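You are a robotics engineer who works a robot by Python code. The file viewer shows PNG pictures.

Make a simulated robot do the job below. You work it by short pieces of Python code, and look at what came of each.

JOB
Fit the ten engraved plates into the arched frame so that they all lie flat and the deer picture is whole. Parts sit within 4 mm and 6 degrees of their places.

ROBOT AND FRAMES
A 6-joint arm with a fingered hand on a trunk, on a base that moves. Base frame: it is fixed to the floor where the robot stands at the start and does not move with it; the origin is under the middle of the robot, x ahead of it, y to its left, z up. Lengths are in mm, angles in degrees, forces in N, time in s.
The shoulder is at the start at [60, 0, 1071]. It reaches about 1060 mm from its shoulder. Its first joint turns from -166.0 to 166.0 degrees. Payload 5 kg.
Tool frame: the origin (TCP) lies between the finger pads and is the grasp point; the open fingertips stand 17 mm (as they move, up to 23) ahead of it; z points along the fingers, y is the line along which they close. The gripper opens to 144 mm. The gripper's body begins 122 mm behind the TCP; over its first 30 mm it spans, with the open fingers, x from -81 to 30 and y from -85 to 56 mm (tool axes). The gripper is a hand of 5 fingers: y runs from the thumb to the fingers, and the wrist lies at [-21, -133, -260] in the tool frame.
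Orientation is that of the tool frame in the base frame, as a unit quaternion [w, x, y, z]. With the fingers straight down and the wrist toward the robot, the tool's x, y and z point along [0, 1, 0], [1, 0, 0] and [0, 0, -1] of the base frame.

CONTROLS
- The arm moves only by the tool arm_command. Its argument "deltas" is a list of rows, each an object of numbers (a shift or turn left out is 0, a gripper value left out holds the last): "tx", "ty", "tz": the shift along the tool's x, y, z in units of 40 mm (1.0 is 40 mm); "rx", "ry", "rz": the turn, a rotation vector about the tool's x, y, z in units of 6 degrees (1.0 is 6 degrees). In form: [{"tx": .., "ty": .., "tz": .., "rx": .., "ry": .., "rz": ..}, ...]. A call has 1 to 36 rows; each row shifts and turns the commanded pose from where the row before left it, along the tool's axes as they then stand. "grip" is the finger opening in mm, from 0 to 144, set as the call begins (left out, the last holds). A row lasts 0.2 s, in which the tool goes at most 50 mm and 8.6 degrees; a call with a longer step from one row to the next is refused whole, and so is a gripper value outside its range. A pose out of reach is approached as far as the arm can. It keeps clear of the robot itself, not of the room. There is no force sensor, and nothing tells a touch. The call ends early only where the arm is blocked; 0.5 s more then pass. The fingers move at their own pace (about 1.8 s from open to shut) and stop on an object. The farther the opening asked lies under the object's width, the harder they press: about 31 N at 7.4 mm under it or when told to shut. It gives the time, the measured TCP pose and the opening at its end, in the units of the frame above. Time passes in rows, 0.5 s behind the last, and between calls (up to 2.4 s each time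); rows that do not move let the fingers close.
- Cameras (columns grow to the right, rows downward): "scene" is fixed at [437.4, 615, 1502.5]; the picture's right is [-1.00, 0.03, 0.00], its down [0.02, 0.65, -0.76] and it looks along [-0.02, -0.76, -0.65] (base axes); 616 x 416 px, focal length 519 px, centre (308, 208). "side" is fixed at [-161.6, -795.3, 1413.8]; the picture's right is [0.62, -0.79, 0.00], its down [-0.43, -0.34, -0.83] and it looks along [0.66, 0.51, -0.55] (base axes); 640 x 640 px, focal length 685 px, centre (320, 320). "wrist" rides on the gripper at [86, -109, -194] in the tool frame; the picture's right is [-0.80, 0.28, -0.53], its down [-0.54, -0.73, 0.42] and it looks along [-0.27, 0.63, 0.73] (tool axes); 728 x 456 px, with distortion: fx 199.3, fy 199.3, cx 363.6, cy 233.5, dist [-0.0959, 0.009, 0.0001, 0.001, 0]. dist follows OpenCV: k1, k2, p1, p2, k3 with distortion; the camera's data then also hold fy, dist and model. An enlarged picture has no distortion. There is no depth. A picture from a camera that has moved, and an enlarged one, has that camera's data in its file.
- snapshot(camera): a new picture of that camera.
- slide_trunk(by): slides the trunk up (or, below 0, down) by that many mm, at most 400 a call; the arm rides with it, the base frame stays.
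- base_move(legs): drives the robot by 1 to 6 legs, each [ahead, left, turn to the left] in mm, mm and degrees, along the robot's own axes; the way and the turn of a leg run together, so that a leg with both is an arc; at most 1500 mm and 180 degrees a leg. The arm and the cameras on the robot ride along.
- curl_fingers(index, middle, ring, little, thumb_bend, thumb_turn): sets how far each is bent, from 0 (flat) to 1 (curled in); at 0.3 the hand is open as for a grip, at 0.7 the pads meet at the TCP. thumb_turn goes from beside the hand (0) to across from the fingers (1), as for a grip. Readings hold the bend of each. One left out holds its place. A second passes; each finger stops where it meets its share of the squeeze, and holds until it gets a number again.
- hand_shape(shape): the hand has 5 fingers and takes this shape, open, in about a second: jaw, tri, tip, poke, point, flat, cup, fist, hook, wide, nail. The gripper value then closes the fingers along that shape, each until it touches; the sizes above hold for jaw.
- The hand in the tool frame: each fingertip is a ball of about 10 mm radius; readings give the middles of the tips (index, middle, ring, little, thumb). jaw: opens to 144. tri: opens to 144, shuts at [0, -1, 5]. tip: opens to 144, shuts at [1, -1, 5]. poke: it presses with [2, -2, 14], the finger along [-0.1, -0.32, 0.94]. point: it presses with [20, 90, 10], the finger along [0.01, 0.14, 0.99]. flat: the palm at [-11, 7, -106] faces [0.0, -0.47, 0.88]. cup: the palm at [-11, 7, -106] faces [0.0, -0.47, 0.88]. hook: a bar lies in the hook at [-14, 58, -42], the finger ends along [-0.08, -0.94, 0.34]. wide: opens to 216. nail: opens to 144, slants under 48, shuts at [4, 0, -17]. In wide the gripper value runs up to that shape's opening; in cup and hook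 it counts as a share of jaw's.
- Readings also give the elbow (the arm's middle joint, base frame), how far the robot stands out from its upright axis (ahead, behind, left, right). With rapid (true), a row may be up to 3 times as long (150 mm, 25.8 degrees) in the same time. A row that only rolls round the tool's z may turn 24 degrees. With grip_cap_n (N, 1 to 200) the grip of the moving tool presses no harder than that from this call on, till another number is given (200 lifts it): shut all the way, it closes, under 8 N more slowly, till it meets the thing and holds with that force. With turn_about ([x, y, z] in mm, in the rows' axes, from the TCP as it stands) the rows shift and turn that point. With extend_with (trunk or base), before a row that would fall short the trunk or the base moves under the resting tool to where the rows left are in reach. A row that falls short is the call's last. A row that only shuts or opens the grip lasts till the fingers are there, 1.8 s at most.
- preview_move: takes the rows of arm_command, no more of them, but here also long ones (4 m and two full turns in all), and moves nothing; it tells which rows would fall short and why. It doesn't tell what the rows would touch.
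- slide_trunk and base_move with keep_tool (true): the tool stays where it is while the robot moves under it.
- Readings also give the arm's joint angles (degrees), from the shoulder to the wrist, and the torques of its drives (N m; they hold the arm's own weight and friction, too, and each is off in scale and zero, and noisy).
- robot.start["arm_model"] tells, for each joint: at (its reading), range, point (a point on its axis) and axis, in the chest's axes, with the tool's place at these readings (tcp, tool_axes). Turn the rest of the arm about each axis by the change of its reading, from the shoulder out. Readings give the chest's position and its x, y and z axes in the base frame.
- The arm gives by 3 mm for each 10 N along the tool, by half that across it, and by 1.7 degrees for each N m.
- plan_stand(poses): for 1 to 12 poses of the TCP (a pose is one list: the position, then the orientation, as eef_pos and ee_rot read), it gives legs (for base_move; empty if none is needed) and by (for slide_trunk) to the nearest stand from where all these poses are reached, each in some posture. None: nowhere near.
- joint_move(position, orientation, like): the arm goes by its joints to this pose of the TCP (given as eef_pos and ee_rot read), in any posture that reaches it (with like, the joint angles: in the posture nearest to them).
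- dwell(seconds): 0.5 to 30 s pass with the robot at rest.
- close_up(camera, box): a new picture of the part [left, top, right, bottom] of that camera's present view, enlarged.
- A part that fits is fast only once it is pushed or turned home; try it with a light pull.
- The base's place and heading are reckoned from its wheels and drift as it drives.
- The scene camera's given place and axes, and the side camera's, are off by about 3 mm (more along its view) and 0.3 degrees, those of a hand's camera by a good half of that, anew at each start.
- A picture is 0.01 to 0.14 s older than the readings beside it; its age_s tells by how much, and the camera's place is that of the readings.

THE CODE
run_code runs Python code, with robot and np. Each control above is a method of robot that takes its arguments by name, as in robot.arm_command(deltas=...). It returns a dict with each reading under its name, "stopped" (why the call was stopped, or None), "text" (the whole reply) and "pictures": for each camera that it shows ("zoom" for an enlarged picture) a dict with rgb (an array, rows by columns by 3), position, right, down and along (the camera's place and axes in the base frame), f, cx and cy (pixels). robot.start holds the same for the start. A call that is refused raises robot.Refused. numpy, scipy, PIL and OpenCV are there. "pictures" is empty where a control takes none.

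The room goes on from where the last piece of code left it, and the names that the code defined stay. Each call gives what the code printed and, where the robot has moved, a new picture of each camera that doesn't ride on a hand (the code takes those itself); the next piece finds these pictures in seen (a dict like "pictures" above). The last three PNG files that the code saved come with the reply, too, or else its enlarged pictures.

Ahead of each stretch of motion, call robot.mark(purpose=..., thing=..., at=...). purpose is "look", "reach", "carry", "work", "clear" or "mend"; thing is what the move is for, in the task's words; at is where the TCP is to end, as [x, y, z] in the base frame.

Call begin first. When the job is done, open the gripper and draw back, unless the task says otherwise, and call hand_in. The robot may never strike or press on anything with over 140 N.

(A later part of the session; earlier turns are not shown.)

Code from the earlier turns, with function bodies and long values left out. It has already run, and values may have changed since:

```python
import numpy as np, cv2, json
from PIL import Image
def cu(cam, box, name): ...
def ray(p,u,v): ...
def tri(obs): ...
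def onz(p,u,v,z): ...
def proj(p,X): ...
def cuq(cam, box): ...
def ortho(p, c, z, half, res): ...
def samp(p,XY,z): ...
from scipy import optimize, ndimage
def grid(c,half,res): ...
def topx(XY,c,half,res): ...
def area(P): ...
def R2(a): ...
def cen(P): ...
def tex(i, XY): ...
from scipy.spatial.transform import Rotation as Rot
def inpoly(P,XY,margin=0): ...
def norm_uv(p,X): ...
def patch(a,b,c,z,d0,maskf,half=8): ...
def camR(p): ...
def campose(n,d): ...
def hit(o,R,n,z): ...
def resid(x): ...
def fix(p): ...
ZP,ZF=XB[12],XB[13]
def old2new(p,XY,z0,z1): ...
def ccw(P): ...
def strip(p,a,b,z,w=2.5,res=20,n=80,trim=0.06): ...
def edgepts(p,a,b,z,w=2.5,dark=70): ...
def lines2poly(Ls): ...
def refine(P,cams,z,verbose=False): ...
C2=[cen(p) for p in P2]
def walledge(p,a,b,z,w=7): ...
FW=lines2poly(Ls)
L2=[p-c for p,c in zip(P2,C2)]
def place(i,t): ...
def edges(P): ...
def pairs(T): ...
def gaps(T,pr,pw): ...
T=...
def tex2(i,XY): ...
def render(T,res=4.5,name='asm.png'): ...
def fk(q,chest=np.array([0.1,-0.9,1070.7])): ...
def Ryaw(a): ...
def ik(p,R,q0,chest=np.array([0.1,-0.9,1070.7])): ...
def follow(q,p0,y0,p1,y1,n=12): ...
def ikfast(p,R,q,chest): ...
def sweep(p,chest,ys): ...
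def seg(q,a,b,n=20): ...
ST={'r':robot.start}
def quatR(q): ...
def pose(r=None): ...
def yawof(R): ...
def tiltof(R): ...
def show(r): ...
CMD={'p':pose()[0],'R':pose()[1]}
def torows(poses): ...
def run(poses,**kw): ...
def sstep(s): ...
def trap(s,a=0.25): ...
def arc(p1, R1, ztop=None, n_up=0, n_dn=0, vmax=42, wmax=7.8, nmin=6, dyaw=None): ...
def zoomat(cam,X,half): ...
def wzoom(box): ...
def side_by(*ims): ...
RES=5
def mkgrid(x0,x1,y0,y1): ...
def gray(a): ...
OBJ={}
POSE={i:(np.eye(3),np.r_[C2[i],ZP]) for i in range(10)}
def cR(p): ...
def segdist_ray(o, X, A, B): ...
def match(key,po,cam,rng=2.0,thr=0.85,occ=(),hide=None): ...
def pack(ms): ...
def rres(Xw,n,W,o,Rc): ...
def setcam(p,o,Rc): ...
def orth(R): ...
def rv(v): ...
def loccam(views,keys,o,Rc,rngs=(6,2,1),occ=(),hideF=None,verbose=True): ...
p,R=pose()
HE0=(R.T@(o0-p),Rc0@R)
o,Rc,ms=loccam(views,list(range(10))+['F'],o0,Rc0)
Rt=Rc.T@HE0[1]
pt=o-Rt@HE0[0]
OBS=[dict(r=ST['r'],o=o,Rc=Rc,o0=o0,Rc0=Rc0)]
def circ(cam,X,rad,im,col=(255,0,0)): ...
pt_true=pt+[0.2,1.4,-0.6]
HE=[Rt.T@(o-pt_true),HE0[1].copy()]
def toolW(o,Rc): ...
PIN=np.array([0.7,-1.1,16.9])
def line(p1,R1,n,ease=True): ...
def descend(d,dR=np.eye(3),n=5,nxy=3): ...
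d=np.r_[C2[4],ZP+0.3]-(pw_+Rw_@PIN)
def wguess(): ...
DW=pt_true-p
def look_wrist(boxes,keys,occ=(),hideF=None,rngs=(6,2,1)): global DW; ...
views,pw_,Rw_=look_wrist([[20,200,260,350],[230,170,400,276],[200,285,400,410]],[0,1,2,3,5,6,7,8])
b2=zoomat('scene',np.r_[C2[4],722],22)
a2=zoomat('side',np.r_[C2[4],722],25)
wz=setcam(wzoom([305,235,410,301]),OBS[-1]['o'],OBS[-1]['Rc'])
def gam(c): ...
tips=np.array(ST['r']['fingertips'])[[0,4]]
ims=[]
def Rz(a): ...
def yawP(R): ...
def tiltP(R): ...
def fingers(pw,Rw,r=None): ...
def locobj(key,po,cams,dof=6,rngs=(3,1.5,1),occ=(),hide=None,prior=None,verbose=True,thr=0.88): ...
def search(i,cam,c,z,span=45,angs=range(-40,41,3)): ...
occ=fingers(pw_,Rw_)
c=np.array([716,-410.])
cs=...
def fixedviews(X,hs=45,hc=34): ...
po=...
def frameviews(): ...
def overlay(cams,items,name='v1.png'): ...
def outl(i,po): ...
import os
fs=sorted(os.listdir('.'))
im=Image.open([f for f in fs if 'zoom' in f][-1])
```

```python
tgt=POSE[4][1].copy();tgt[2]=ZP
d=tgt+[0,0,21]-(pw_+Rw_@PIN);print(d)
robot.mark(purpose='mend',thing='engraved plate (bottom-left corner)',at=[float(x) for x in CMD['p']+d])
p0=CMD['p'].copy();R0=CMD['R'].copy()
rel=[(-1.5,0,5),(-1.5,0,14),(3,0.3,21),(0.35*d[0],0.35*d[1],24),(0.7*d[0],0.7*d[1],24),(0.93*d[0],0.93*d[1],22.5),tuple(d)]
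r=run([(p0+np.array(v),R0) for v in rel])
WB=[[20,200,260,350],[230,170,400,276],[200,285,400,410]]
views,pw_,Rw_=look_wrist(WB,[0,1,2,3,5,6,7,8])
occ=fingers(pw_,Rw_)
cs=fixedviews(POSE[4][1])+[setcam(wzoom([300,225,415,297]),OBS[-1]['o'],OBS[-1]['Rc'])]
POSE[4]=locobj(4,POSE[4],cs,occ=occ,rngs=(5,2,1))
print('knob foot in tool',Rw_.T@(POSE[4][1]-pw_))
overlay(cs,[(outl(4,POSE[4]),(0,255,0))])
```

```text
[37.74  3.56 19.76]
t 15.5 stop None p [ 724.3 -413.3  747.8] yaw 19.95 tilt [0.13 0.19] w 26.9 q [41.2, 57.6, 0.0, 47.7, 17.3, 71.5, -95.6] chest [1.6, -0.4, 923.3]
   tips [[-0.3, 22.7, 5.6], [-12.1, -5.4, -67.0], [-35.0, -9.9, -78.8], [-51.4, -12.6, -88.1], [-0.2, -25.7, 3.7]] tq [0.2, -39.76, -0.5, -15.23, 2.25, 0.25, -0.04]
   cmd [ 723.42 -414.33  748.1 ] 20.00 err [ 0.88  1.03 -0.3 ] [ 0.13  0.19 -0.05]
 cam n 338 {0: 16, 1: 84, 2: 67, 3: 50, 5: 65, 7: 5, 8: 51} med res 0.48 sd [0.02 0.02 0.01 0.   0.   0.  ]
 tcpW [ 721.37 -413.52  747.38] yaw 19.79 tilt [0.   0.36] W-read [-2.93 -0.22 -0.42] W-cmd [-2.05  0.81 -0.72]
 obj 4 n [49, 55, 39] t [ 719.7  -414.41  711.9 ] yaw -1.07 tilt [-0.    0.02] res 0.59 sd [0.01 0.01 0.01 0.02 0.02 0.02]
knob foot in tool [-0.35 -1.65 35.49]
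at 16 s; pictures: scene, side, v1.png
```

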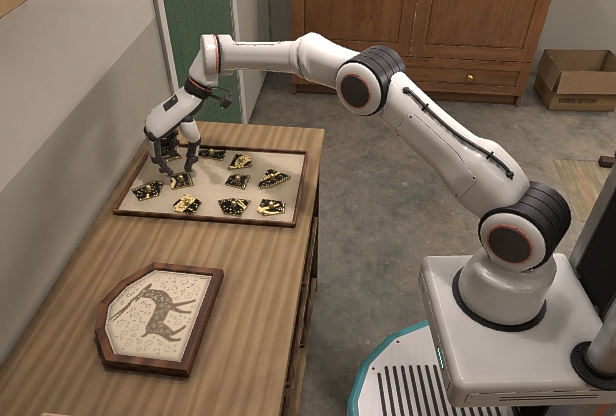

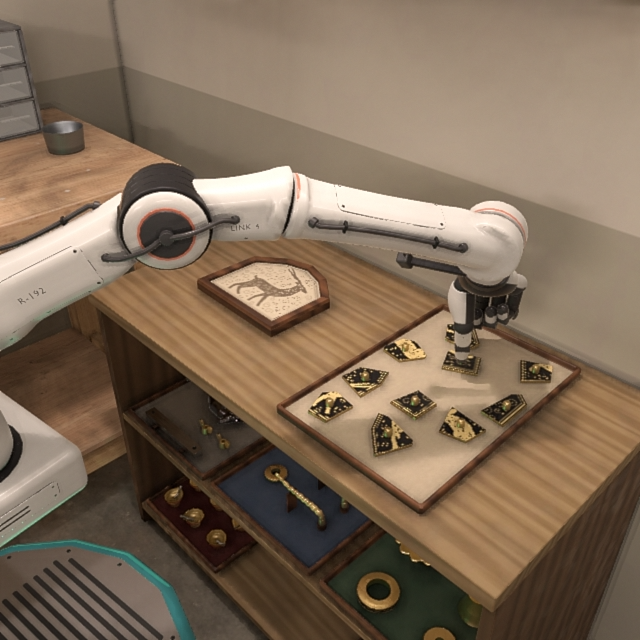

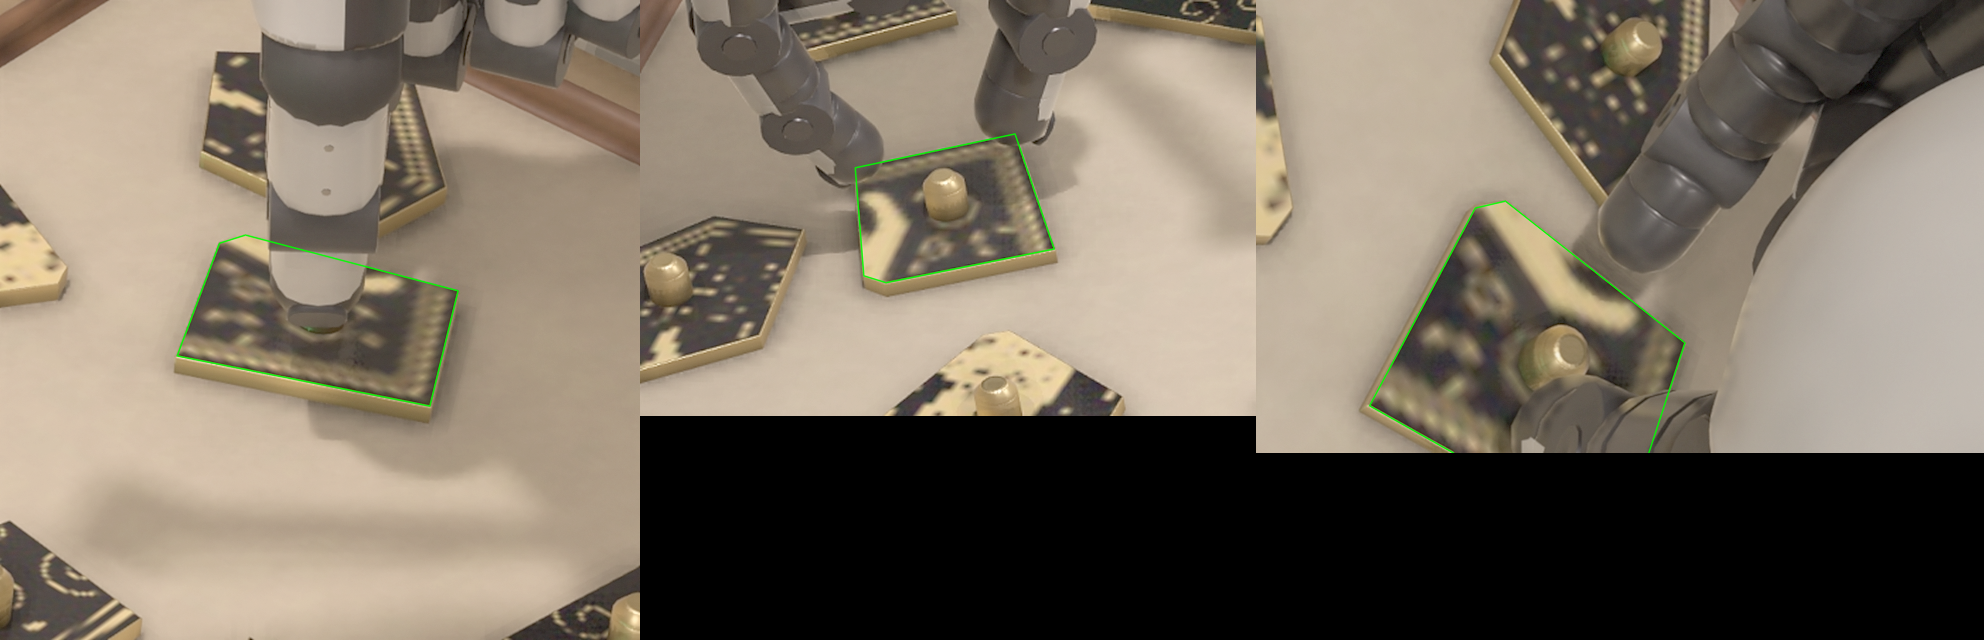

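```python
d=POSE[4][1]-(pw_+Rw_@PIN);d[2]-=1.3;print(d)
robot.mark(purpose='reach',thing='engraved plate (bottom-left corner)',at=[float(x) for x in CMD['p']+d])
r=run(descend(d,n=4,nxy=2))
views,pw_,Rw_=look_wrist(WB,[0,1,2,3,5,6,7,8],rngs=(3,1))
print('knob foot in tool',Rw_.T@(POSE[4][1]-pw_))
r=show(robot.arm_command(deltas=[{}],grip=0,grip_cap_n=10))
views,pw_,Rw_=look_wrist(WB,[0,1,2,3,5,6,7,8],rngs=(3,1))
occ=fingers(pw_,Rw_)
PB=[300,222,420,312]
cs=fixedviews(POSE[4][1],35,26)+[setcam(wzoom(PB),OBS[-1]['o'],OBS[-1]['Rc'])]
po=locobj(4,POSE[4],cs,occ=occ,rngs=(5,2,1))
print('knob foot in tool',Rw_.T@(po[1]-pw_))
overlay(cs,[(outl(4,po),(0,255,0))])
```

```text
[ -0.28  -1.17 -19.89]
t 16.5 stop None p [ 724.4 -414.   730.9] yaw 19.95 tilt [0.16 0.03] w 26.7 q [41.3, 58.5, 0.0, 48.7, 19.0, 69.5, -96.5] chest [1.4, -0.2, 923.4]
   tips [[0.2, 21.6, 6.4], [-12.1, -5.4, -67.0], [-35.0, -9.9, -78.8], [-51.4, -12.6, -88.1], [-0.2, -25.7, 3.7]] tq [0.89, -36.42, -0.12, -14.67, 1.57, 0.01, -0.15]
   cmd [ 723.13 -415.5   728.21] 20.00 err [1.27 1.5  2.69] [ 0.16  0.03 -0.05]
 cam n 313 {0: 13, 1: 81, 2: 65, 3: 46, 5: 58, 7: 1, 8: 49} med res 0.49 sd [0.01 0.02 0.01 0.   0.   0.  ]
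 tcpW [ 721.39 -414.45  729.79] yaw 19.77 tilt [ 0.02 -0.02] W-read [-3.01 -0.45 -1.11] W-cmd [-1.74  1.05  1.58]
knob foot in tool [ 0.61 -1.58 17.89]
t 17.7 stop None p [ 724.8 -415.1  730.8] yaw 19.95 tilt [ 0.19 -0.13] w 8.3 q [41.4, 58.5, 0.0, 48.7, 19.1, 69.5, -96.6] chest [1.3, -0.3, 923.3]
   tips [[2.5, 13.5, 5.4], [-12.1, -5.4, -67.0], [-35.0, -9.9, -78.8], [-51.4, -12.6, -88.1], [0.4, -17.7, 4.7]] tq [0.02, -35.33, -0.54, -13.6, 1.5, 0.13, -0.06]
 cam n 312 {0: 13, 1: 80, 2: 65, 3: 46, 5: 58, 7: 2, 8: 48} med res 0.49 sd [0.01 0.02 0.01 0.   0.   0.  ]
 tcpW [ 721.52 -414.82  730.26] yaw 19.73 tilt [-0.02 -0.05] W-read [-3.28  0.28 -0.54] W-cmd [-1.61  0.68  2.05]
 obj 4 n [39, 22, 25] t [ 719.29 -414.68  711.84] yaw -0.93 tilt [0.02 0.12] res 0.78 sd [0.01 0.01 0.01 0.03 0.03 0.04]
knob foot in tool [ 0.89 -2.07 18.41]
at 18 s; pictures: scene, side, v1.png
```

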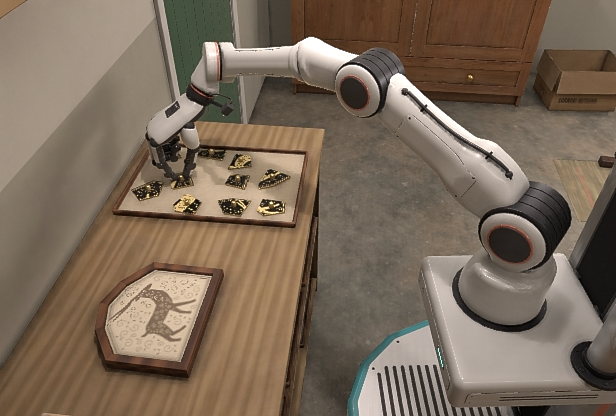

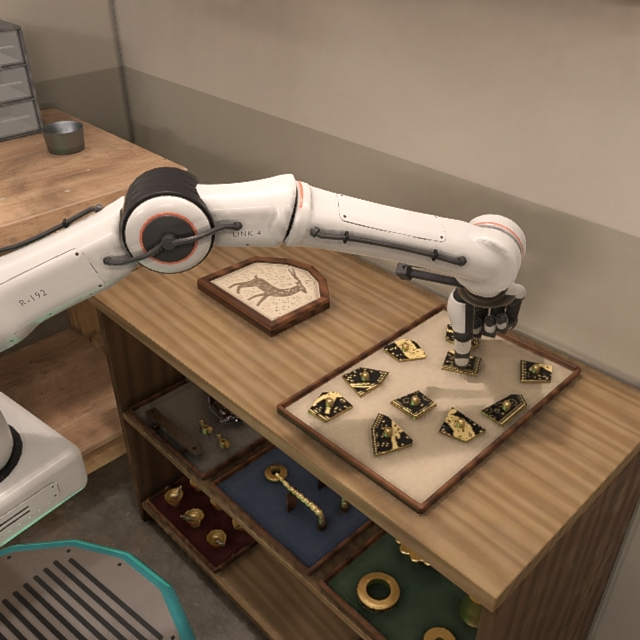

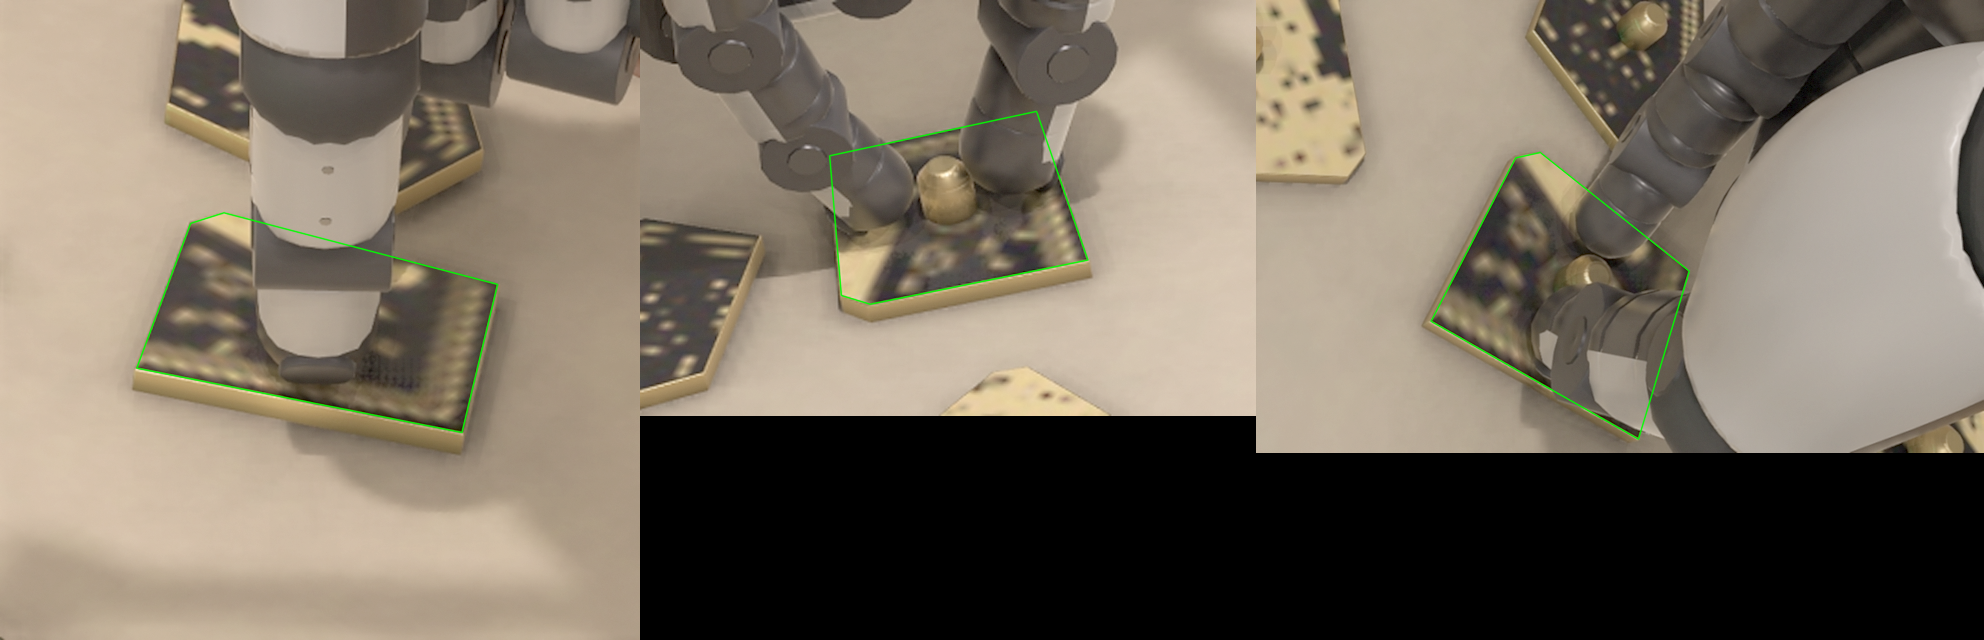

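```python
robot.mark(purpose='carry',thing='engraved plate (bottom-left corner)',at=[float(T[4,1]+2),float(T[4,2]),740.])
INH=(Rw_.T@po[0],Rw_.T@(po[1]-pw_))
p0=CMD['p'].copy();R0=CMD['R'].copy()
r=run([(p0+[0,0,z],R0) for z in (4,11,20,30,38,42)])
views,pw_,Rw_=look_wrist(WB,[0,1,2,3,5,6,7,8],rngs=(3,1))
occ=fingers(pw_,Rw_)
g=(Rw_@INH[0],pw_+Rw_@INH[1])
cs=fixedviews(g[1],35,26)+[setcam(wzoom(PB),OBS[-1]['o'],OBS[-1]['Rc'])]
po=locobj(4,g,cs,occ=occ,rngs=(5,2,1))
print('knob foot in tool',Rw_.T@(po[1]-pw_))
overlay(cs,[(outl(4,po or g),(0,255,0))])
```

```text
t 19.4 stop None p [ 723.8 -416.1  769.3] yaw 19.95 tilt [0.16 0.03] w 0.0 q [41.4, 56.9, 0.0, 45.8, 15.8, 74.0, -94.9] chest [1.5, -0.4, 923.3]
   tips [[2.1, 4.2, 4.6], [-11.8, -5.2, -71.5], [-34.8, -9.9, -81.9], [-51.9, -10.3, -91.2], [0.1, -11.5, 5.2]] tq [-0.53, -39.9, -0.53, -15.7, 2.29, 0.24, -0.05]
   cmd [ 723.13 -415.5   770.21] 20.00 err [ 0.67 -0.6  -0.91] [ 0.16  0.03 -0.05]
 cam n 381 {0: 22, 1: 88, 2: 72, 3: 63, 5: 74, 7: 11, 8: 51} med res 0.49 sd [0.02 0.02 0.01 0.   0.   0.  ]
 tcpW [ 721.1  -415.89  770.44] yaw 19.77 tilt [-0.07  0.22] W-read [-2.7   0.21  1.14] W-cmd [-2.03 -0.39  0.23]
 obj 4 NOT FOUND [0, 0, 0]
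Traceback (most recent call last):
  File "code25", line 11, in <module>
    print('knob foot in tool',Rw_.T@(po[1]-pw_))
                                     ~~^^^
TypeError: 'NoneType' object is not subscriptable
at 25 s; pictures: scene, side, 123_zoom.png, 124_zoom.png, 125_zoom.png
```

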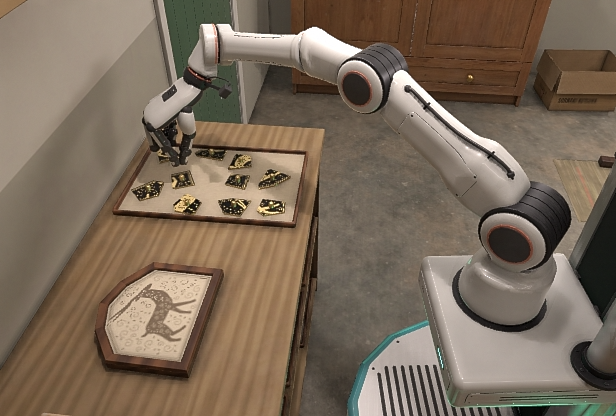

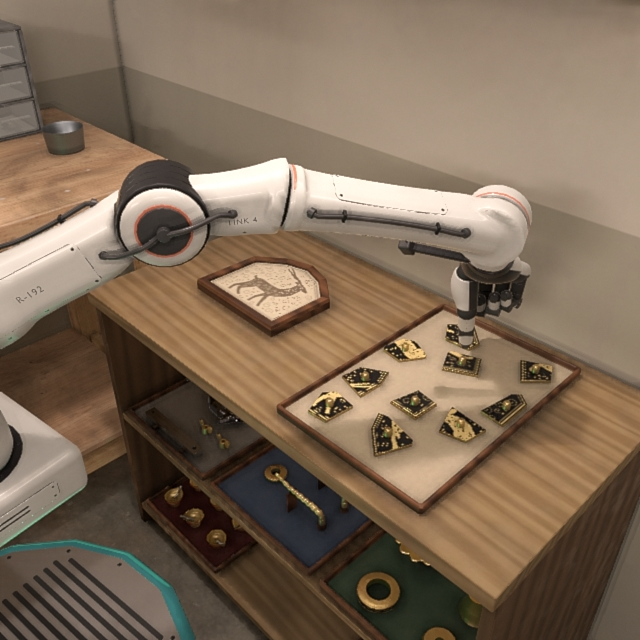

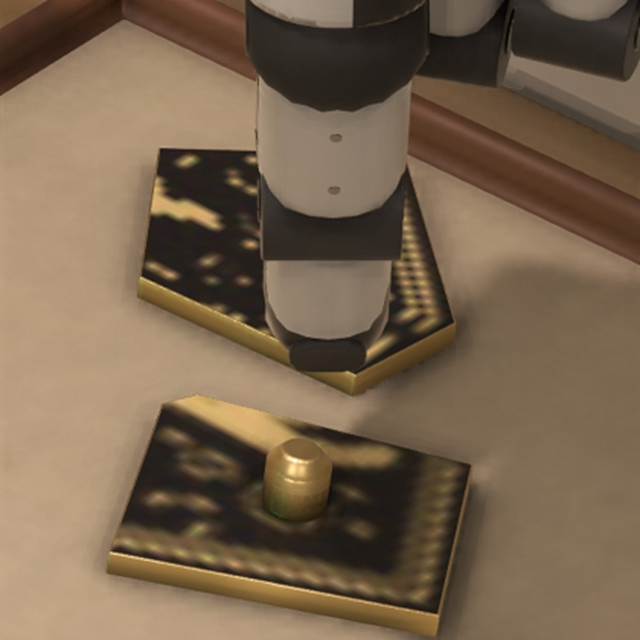

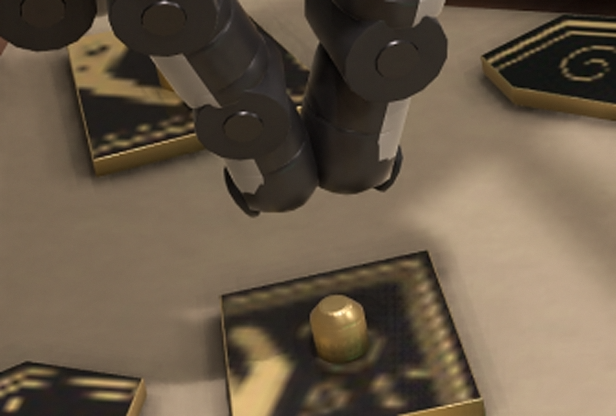

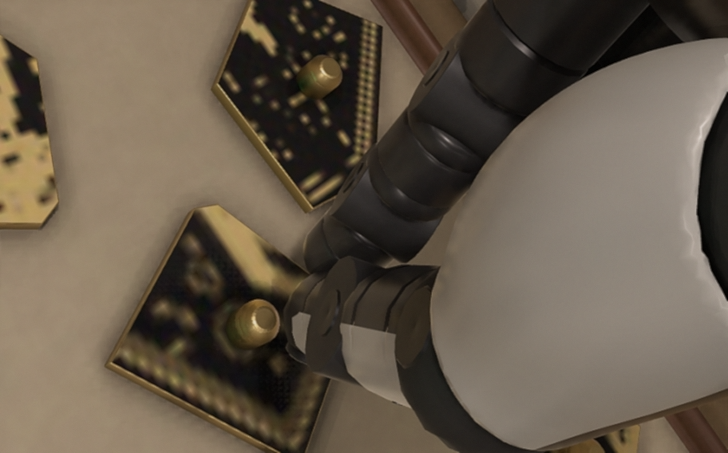

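```python
robot.mark(purpose='mend',thing='engraved plate (bottom-left corner)',at=[723.,-415.,708.])
POSE[4]=locobj(4,POSE[4],fixedviews(POSE[4][1]),dof=3,occ=occ,rngs=(5,2,1))
show(robot.hand_shape(shape='nail'))
r=show(robot.arm_command(deltas=[{}],grip=22,grip_cap_n=10))
views,pw_,Rw_=look_wrist(WB,[0,1,2,3,5,6,7,8],rngs=(3,1))
tips=np.array(r['fingertips'])[[0,4]];mid=pw_+Rw_@tips.mean(0)
cs=[zoomat('side',mid,25),zoomat('scene',mid,22),setcam(wzoom([305,222,420,294]),OBS[-1]['o'],OBS[-1]['Rc'])]
ims=[]
for cam in cs:
    im=gam(cam)
    for tp,rad in zip(tips,(10.4,11.3)): circ(cam,pw_+Rw_@tp,rad,im,(0,255,0))
    ims.append(im)
Image.fromarray(side_by(ims[0],ims[2])).save('v1.png');Image.fromarray(cv2.resize(ims[1],None,fx=2,fy=2,interpolation=cv2.INTER_CUBIC)).save('v2.png')
NAILV=(cs,pw_,Rw_,tips)
```

```text
obj 4 n [59, 55] t [ 717.09 -416.1   711.9 ] yaw -0.52 tilt [-0.    0.02] res 0.42 sd [0.01 0.01 0.01]
t 29.4 stop None p [ 723.7 -416.   769.5] yaw 19.95 tilt [0.16 0.03] w 130.6 q [41.4, 56.8, 0.0, 45.8, 15.8, 74.0, -94.9] chest [1.5, -0.4, 923.3]
   tips [[-0.1, 78.6, 3.5], [-11.6, -4.5, -66.4], [-34.8, -10.1, -78.6], [-52.1, -11.3, -88.2], [-0.5, -79.8, 3.6]] tq [-0.01, -39.01, -0.3, -15.55, 2.29, 0.23, 0.05]
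t 34.3 stop None p [ 723.7 -416.   769.5] yaw 19.95 tilt [0.16 0.03] w 22.4 q [41.4, 56.8, 0.0, 45.9, 15.8, 74.0, -94.9] chest [1.5, -0.4, 923.3]
   tips [[4.2, 22.1, -15.7], [-12.8, -5.5, -67.3], [-35.1, -8.9, -79.5], [-52.0, -11.4, -88.1], [3.1, -22.7, -18.4]] tq [-0.6, -38.75, -0.67, -15.61, 2.14, 0.3, -0.04]
 cam n 385 {0: 22, 1: 88, 2: 72, 3: 68, 5: 74, 7: 11, 8: 50} med res 0.53 sd [0.02 0.02 0.01 0.   0.   0.  ]
 tcpW [ 721.08 -415.9   770.42] yaw 19.78 tilt [-0.07  0.19] W-read [-2.62  0.1   0.92] W-cmd [-2.06 -0.4   0.21]
at 34 s; pictures: scene, side, v1.png, v2.png
```

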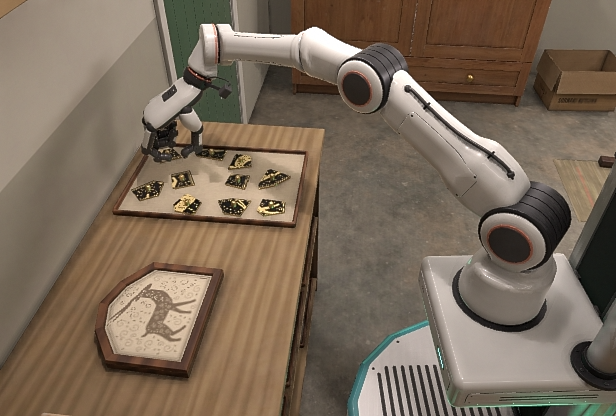

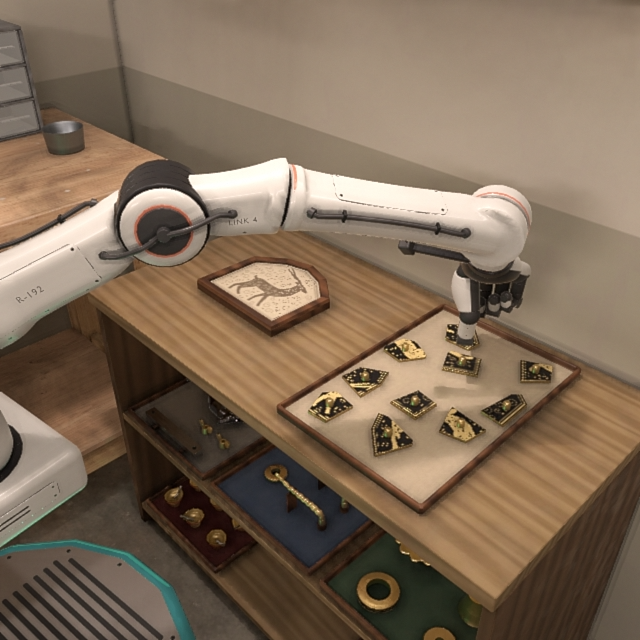

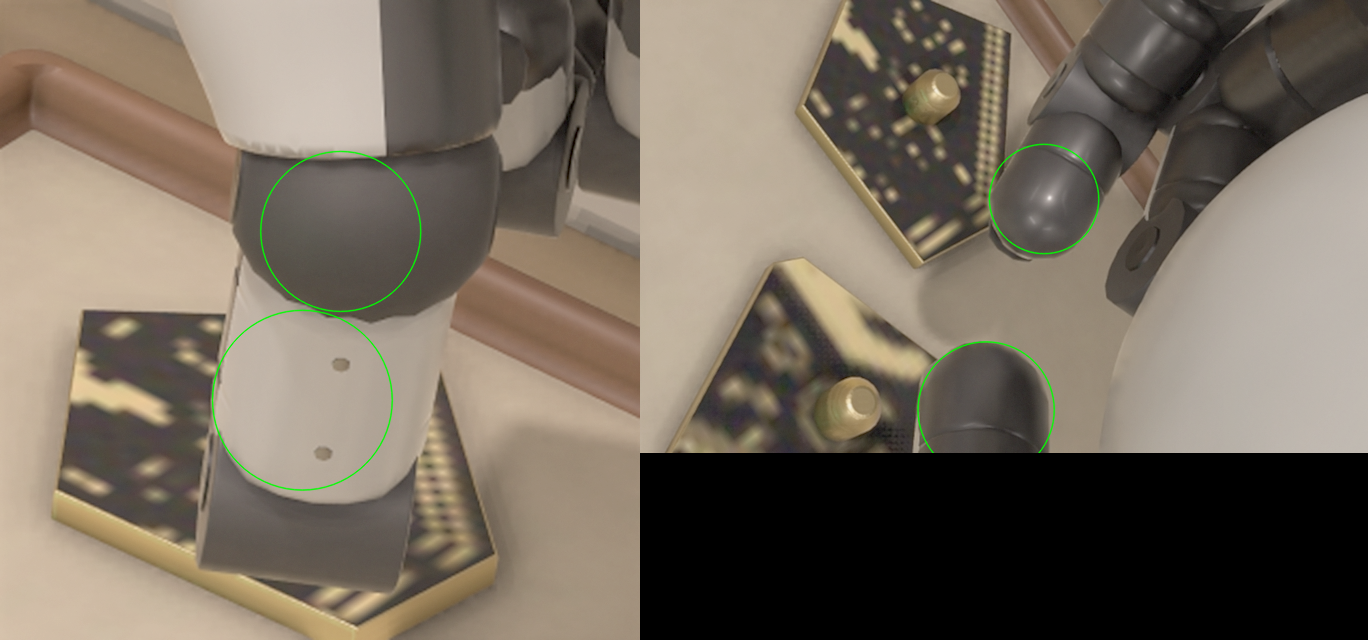

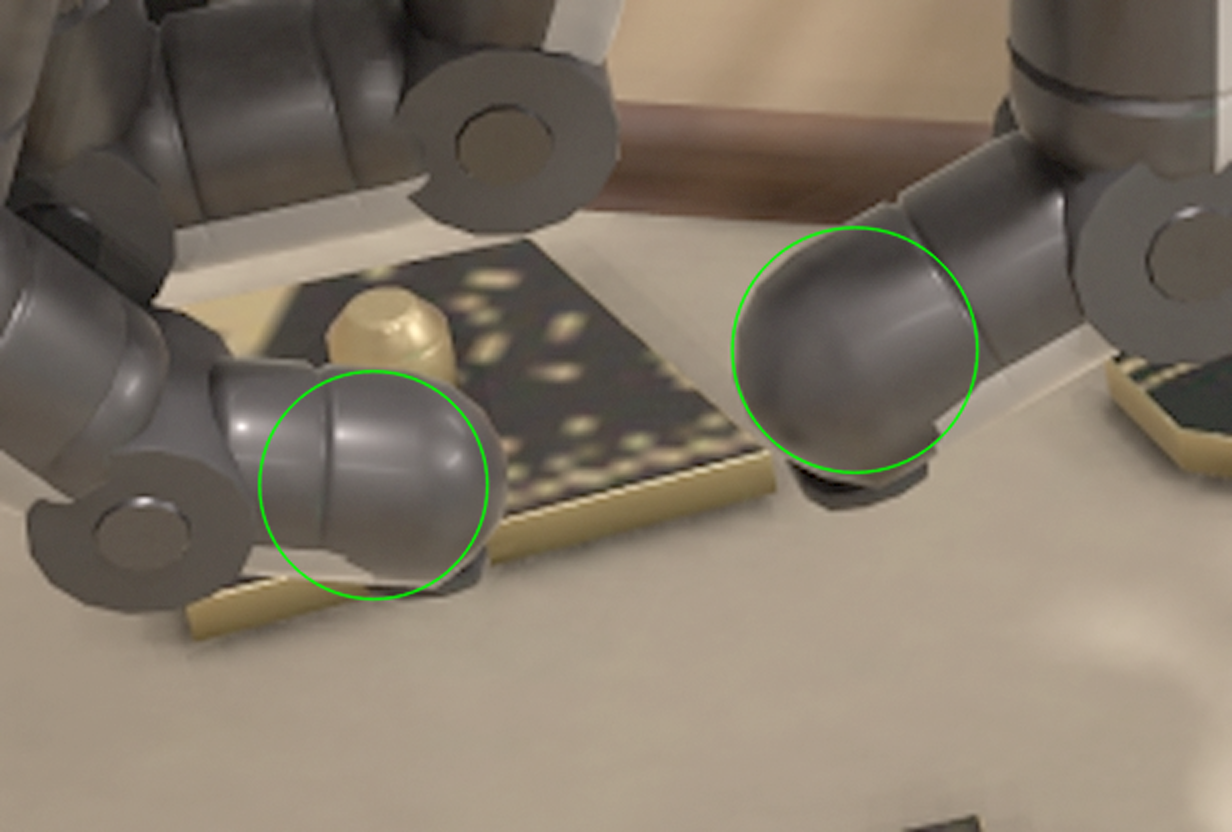

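```python
PIN=np.array([3.7,-0.7,-4.0])
d=POSE[4][1]-(pw_+Rw_@PIN);d[2]-=2.0;print(d)
robot.mark(purpose='mend',thing='engraved plate (bottom-left corner)',at=[float(x) for x in CMD['p']+d])
r=run(descend(d,n=7,nxy=3))
views,pw_,Rw_=look_wrist([[20,170,260,320],[230,150,400,256],[200,265,400,390]],[0,1,2,3,5,6,7,8],rngs=(3,1))
print('knob foot in tool',Rw_.T@(POSE[4][1]-pw_))
mid=POSE[4][1]+[0,0,8]
cs=[zoomat('scene',mid,20),setcam(wzoom([305,222,420,294]),OBS[-1]['o'],OBS[-1]['Rc'])]
Image.fromarray(side_by(*[cv2.resize(gam(c),None,fx=1.4,fy=1.4,interpolation=cv2.INTER_CUBIC) for c in cs])).save('v1.png')
```

```text
[ -2.09  -3.46 -64.52]
t 35.9 stop None p [ 721.4 -417.3  706.8] yaw 19.95 tilt [0.16 0.03] w 22.7 q [41.7, 60.2, 0.0, 49.0, 20.2, 67.9, -97.6] chest [1.5, -0.4, 923.3]
   tips [[4.2, 22.1, -15.7], [-12.8, -5.5, -67.3], [-35.1, -8.9, -79.5], [-51.9, -12.1, -86.8], [3.1, -22.7, -18.4]] tq [0.16, -38.04, -0.46, -14.29, 2.01, 0.35, -0.08]
   cmd [ 721.05 -418.96  705.69] 20.00 err [0.35 1.66 1.11] [ 0.16  0.03 -0.05]
 cam n 248 {0: 2, 1: 83, 2: 64, 3: 42, 5: 35, 8: 22} med res 0.42 sd [0.01 0.02 0.01 0.01 0.   0.  ]
 tcpW [ 719.24 -418.61  706.54] yaw 19.78 tilt [-0.08  0.16] W-read [-2.16 -1.31 -0.26] W-cmd [-1.8   0.34  0.85]
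knob foot in tool [ 3.09 -1.19 -5.36]
at 36 s; pictures: scene, side, v1.png
```

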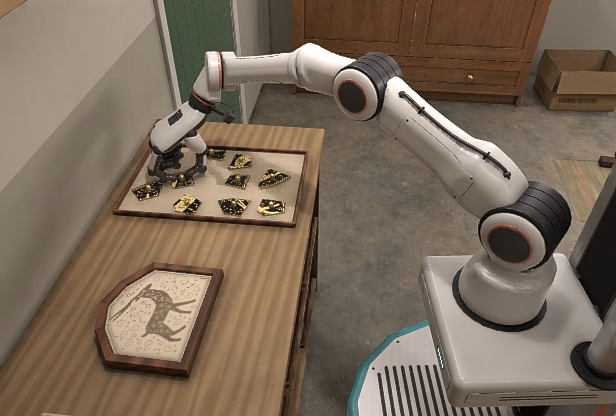

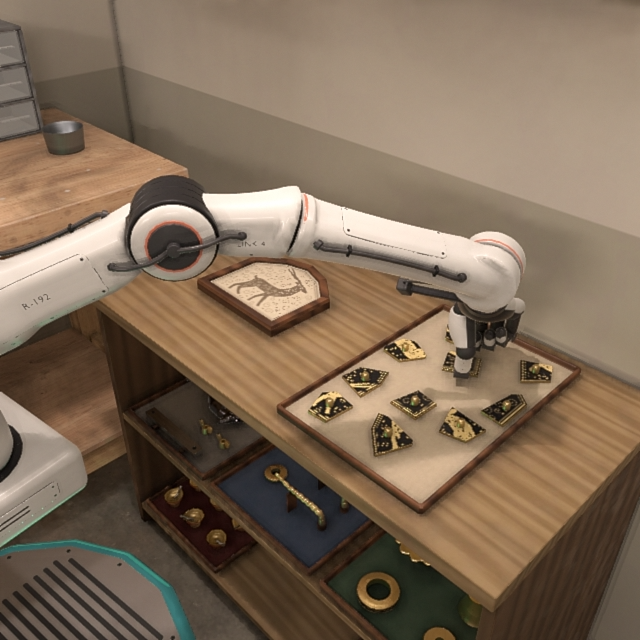

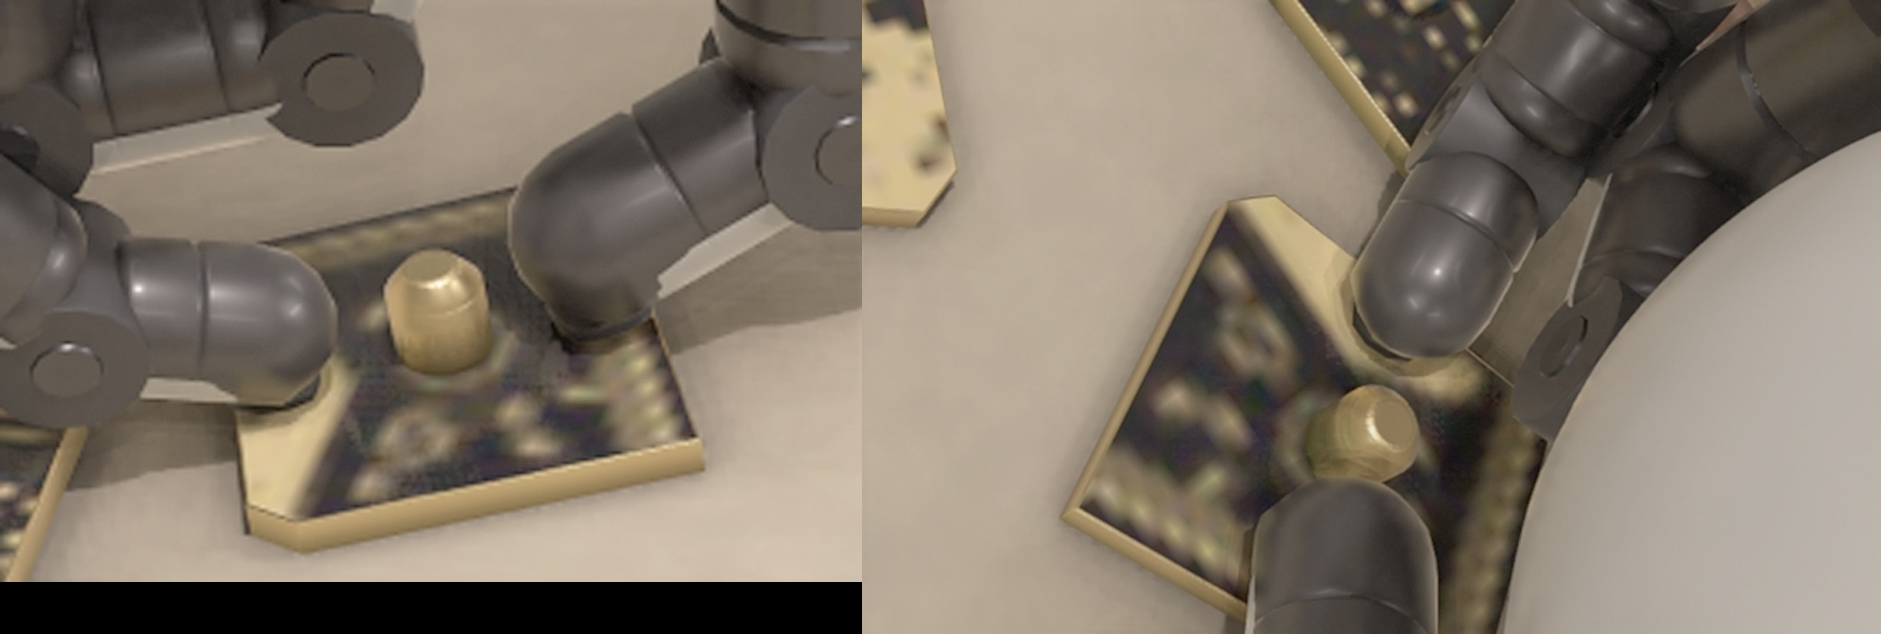

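```python
r=run([(CMD['p']+[0,0,-1.0],CMD['R'])]+[(CMD['p']+[0,0,-1.0],CMD['R'])]*3,grip=0,grip_cap_n=5)
WB=[[20,170,260,320],[230,150,400,256],[200,265,400,390]]
cs=[zoomat('scene',mid,20),wzoom([305,222,420,294])]
views,pw_,Rw_=look_wrist(WB,[0,1,2,3,5,6,7,8],rngs=(2,))
setcam(cs[1],OBS[-1]['o'],OBS[-1]['Rc'])
po=locobj(4,POSE[4],cs,rngs=(3,1))
print('knob foot in tool',Rw_.T@(po[1]-pw_))
Image.fromarray(side_by(*[cv2.resize(gam(c),None,fx=1.4,fy=1.4,interpolation=cv2.INTER_CUBIC) for c in cs])).save('v1.png')
```

```text
t 37.2 stop None p [ 722.1 -417.8  705.7] yaw 19.95 tilt [0.23 0.12] w 8.9 q [41.7, 60.0, 0.0, 49.4, 20.3, 67.8, -97.7] chest [1.5, -0.3, 923.2]
   tips [[4.9, 12.9, -16.9], [-12.3, -5.7, -69.8], [-35.5, -10.4, -82.3], [-50.8, -12.3, -90.7], [3.8, -16.1, -18.5]] tq [0.25, -37.92, -0.52, -14.02, 1.55, 0.21, -0.04]
   cmd [ 721.05 -418.96  704.69] 20.00 err [1.05 1.16 1.01] [ 0.23  0.12 -0.05]
 cam n 243 {0: 2, 1: 78, 2: 66, 3: 41, 5: 35, 8: 21} med res 0.38 sd [0.01 0.02 0.01 0.01 0.   0.  ]
 tcpW [ 718.3  -418.1   705.71] yaw 19.75 tilt [-0.01  0.19] W-read [-3.8  -0.3   0.01] W-cmd [-2.75  0.86  1.02]
 obj 4 n [20, 23] t [ 716.58 -416.22  711.83] yaw -0.42 tilt [-0.17  0.04] res 0.28 sd [0.02 0.02 0.02 0.05 0.05 0.05]
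knob foot in tool [ 2.35 -1.   -6.12]
at 37 s; pictures: scene, side, v1.png
```

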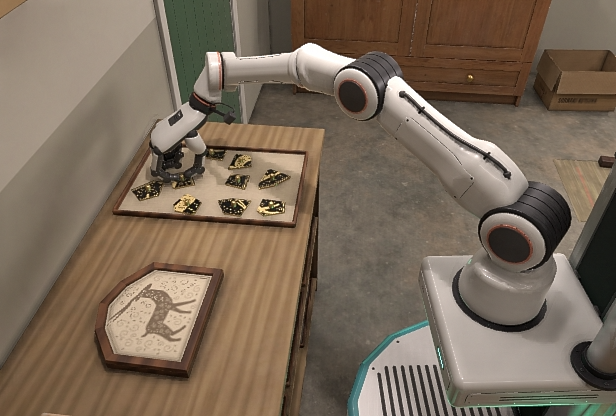

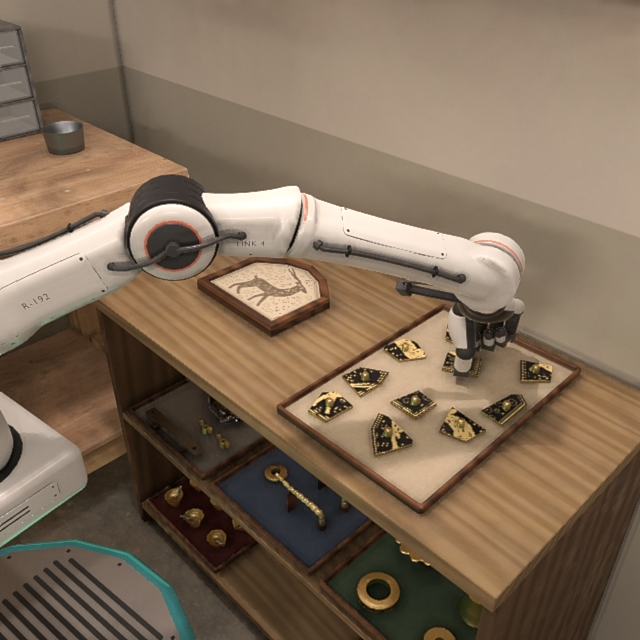

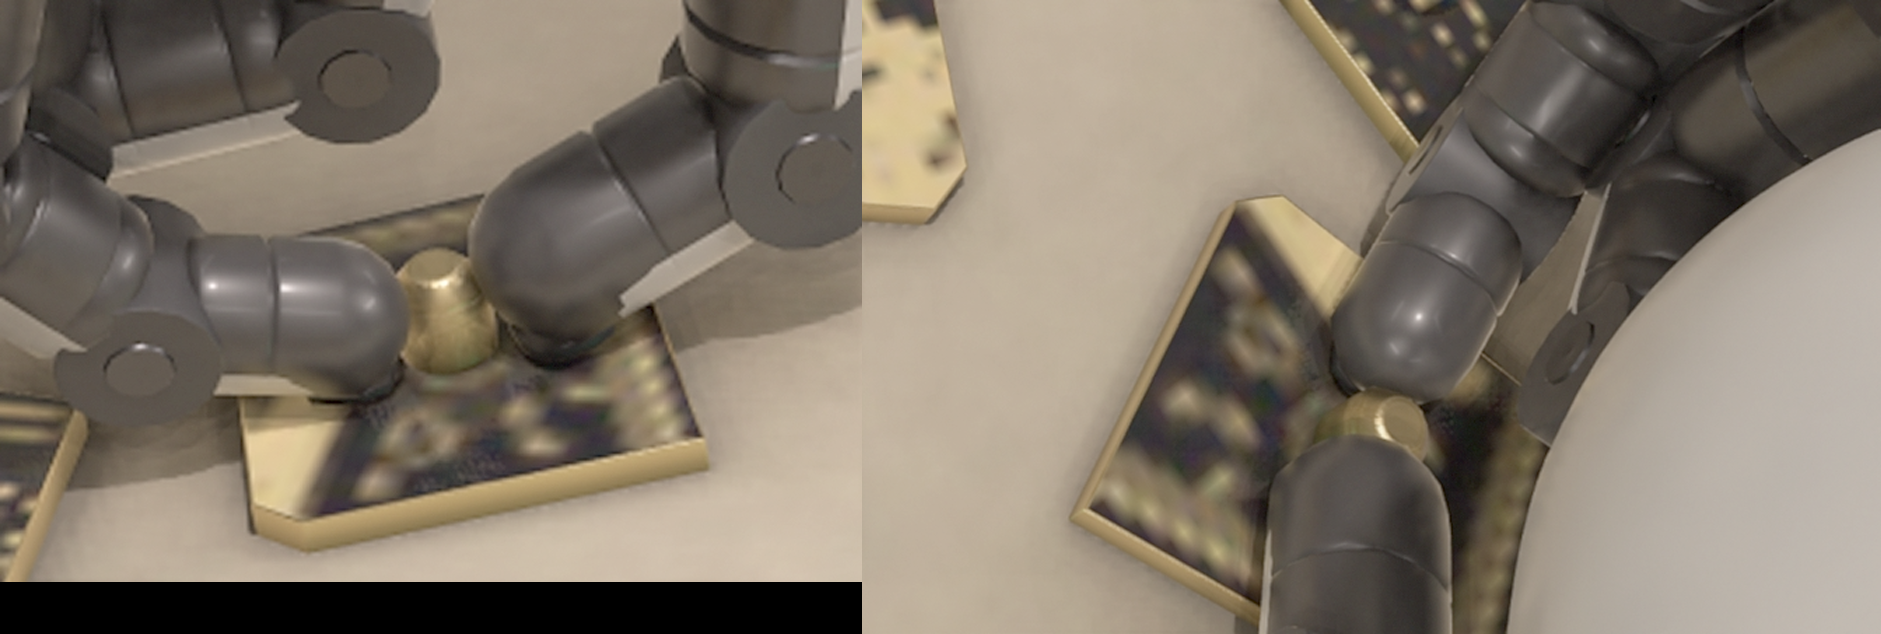

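```python
robot.mark(purpose='carry',thing='engraved plate (bottom-left corner)',at=[float(T[4,1]+2),float(T[4,2]),717.])
INH=(Rw_.T@po[0],Rw_.T@(po[1]-pw_))
p0=CMD['p'].copy();R0=CMD['R'].copy()
r=run([(p0+[0,0,z],R0) for z in (3,9,17,25)])
g=(Rw_@INH[0],po[1]+[0,0,24])
cs=[zoomat('scene',g[1]+[0,0,4],24),wzoom([305,222,420,294]),zoomat('side',g[1],35)]
Image.fromarray(side_by(*[gam(c) for c in cs])).save('v1.png')
if r['width']>4:
    views,pw_,Rw_=look_wrist(WB,[0,1,2,3,5,6,7,8],rngs=(2,))
    setcam(cs[1],OBS[-1]['o'],OBS[-1]['Rc'])
    po=locobj(4,(Rw_@INH[0],pw_+Rw_@INH[1]),cs,rngs=(5,2,1))
    print('knob foot in tool',Rw_.T@(po[1]-pw_))
```

```text
t 38.5 stop None p [ 721.1 -419.9  729.2] yaw 19.95 tilt [0.16 0.03] w 0.0 q [41.7, 58.6, 0.0, 48.4, 18.6, 70.0, -96.8] chest [1.5, -0.4, 923.2]
   tips [[5.3, 10.5, -14.5], [-12.6, -6.1, -67.6], [-34.5, -10.1, -79.0], [-51.4, -11.8, -87.7], [3.2, -9.4, -17.9]] tq [0.54, -38.93, -0.75, -15.75, 2.13, 0.4, 0.05]
   cmd [ 721.05 -418.96  729.69] 20.00 err [ 0.05 -0.94 -0.49] [ 0.16  0.03 -0.05]
at 38 s; pictures: scene, side, v1.png
```

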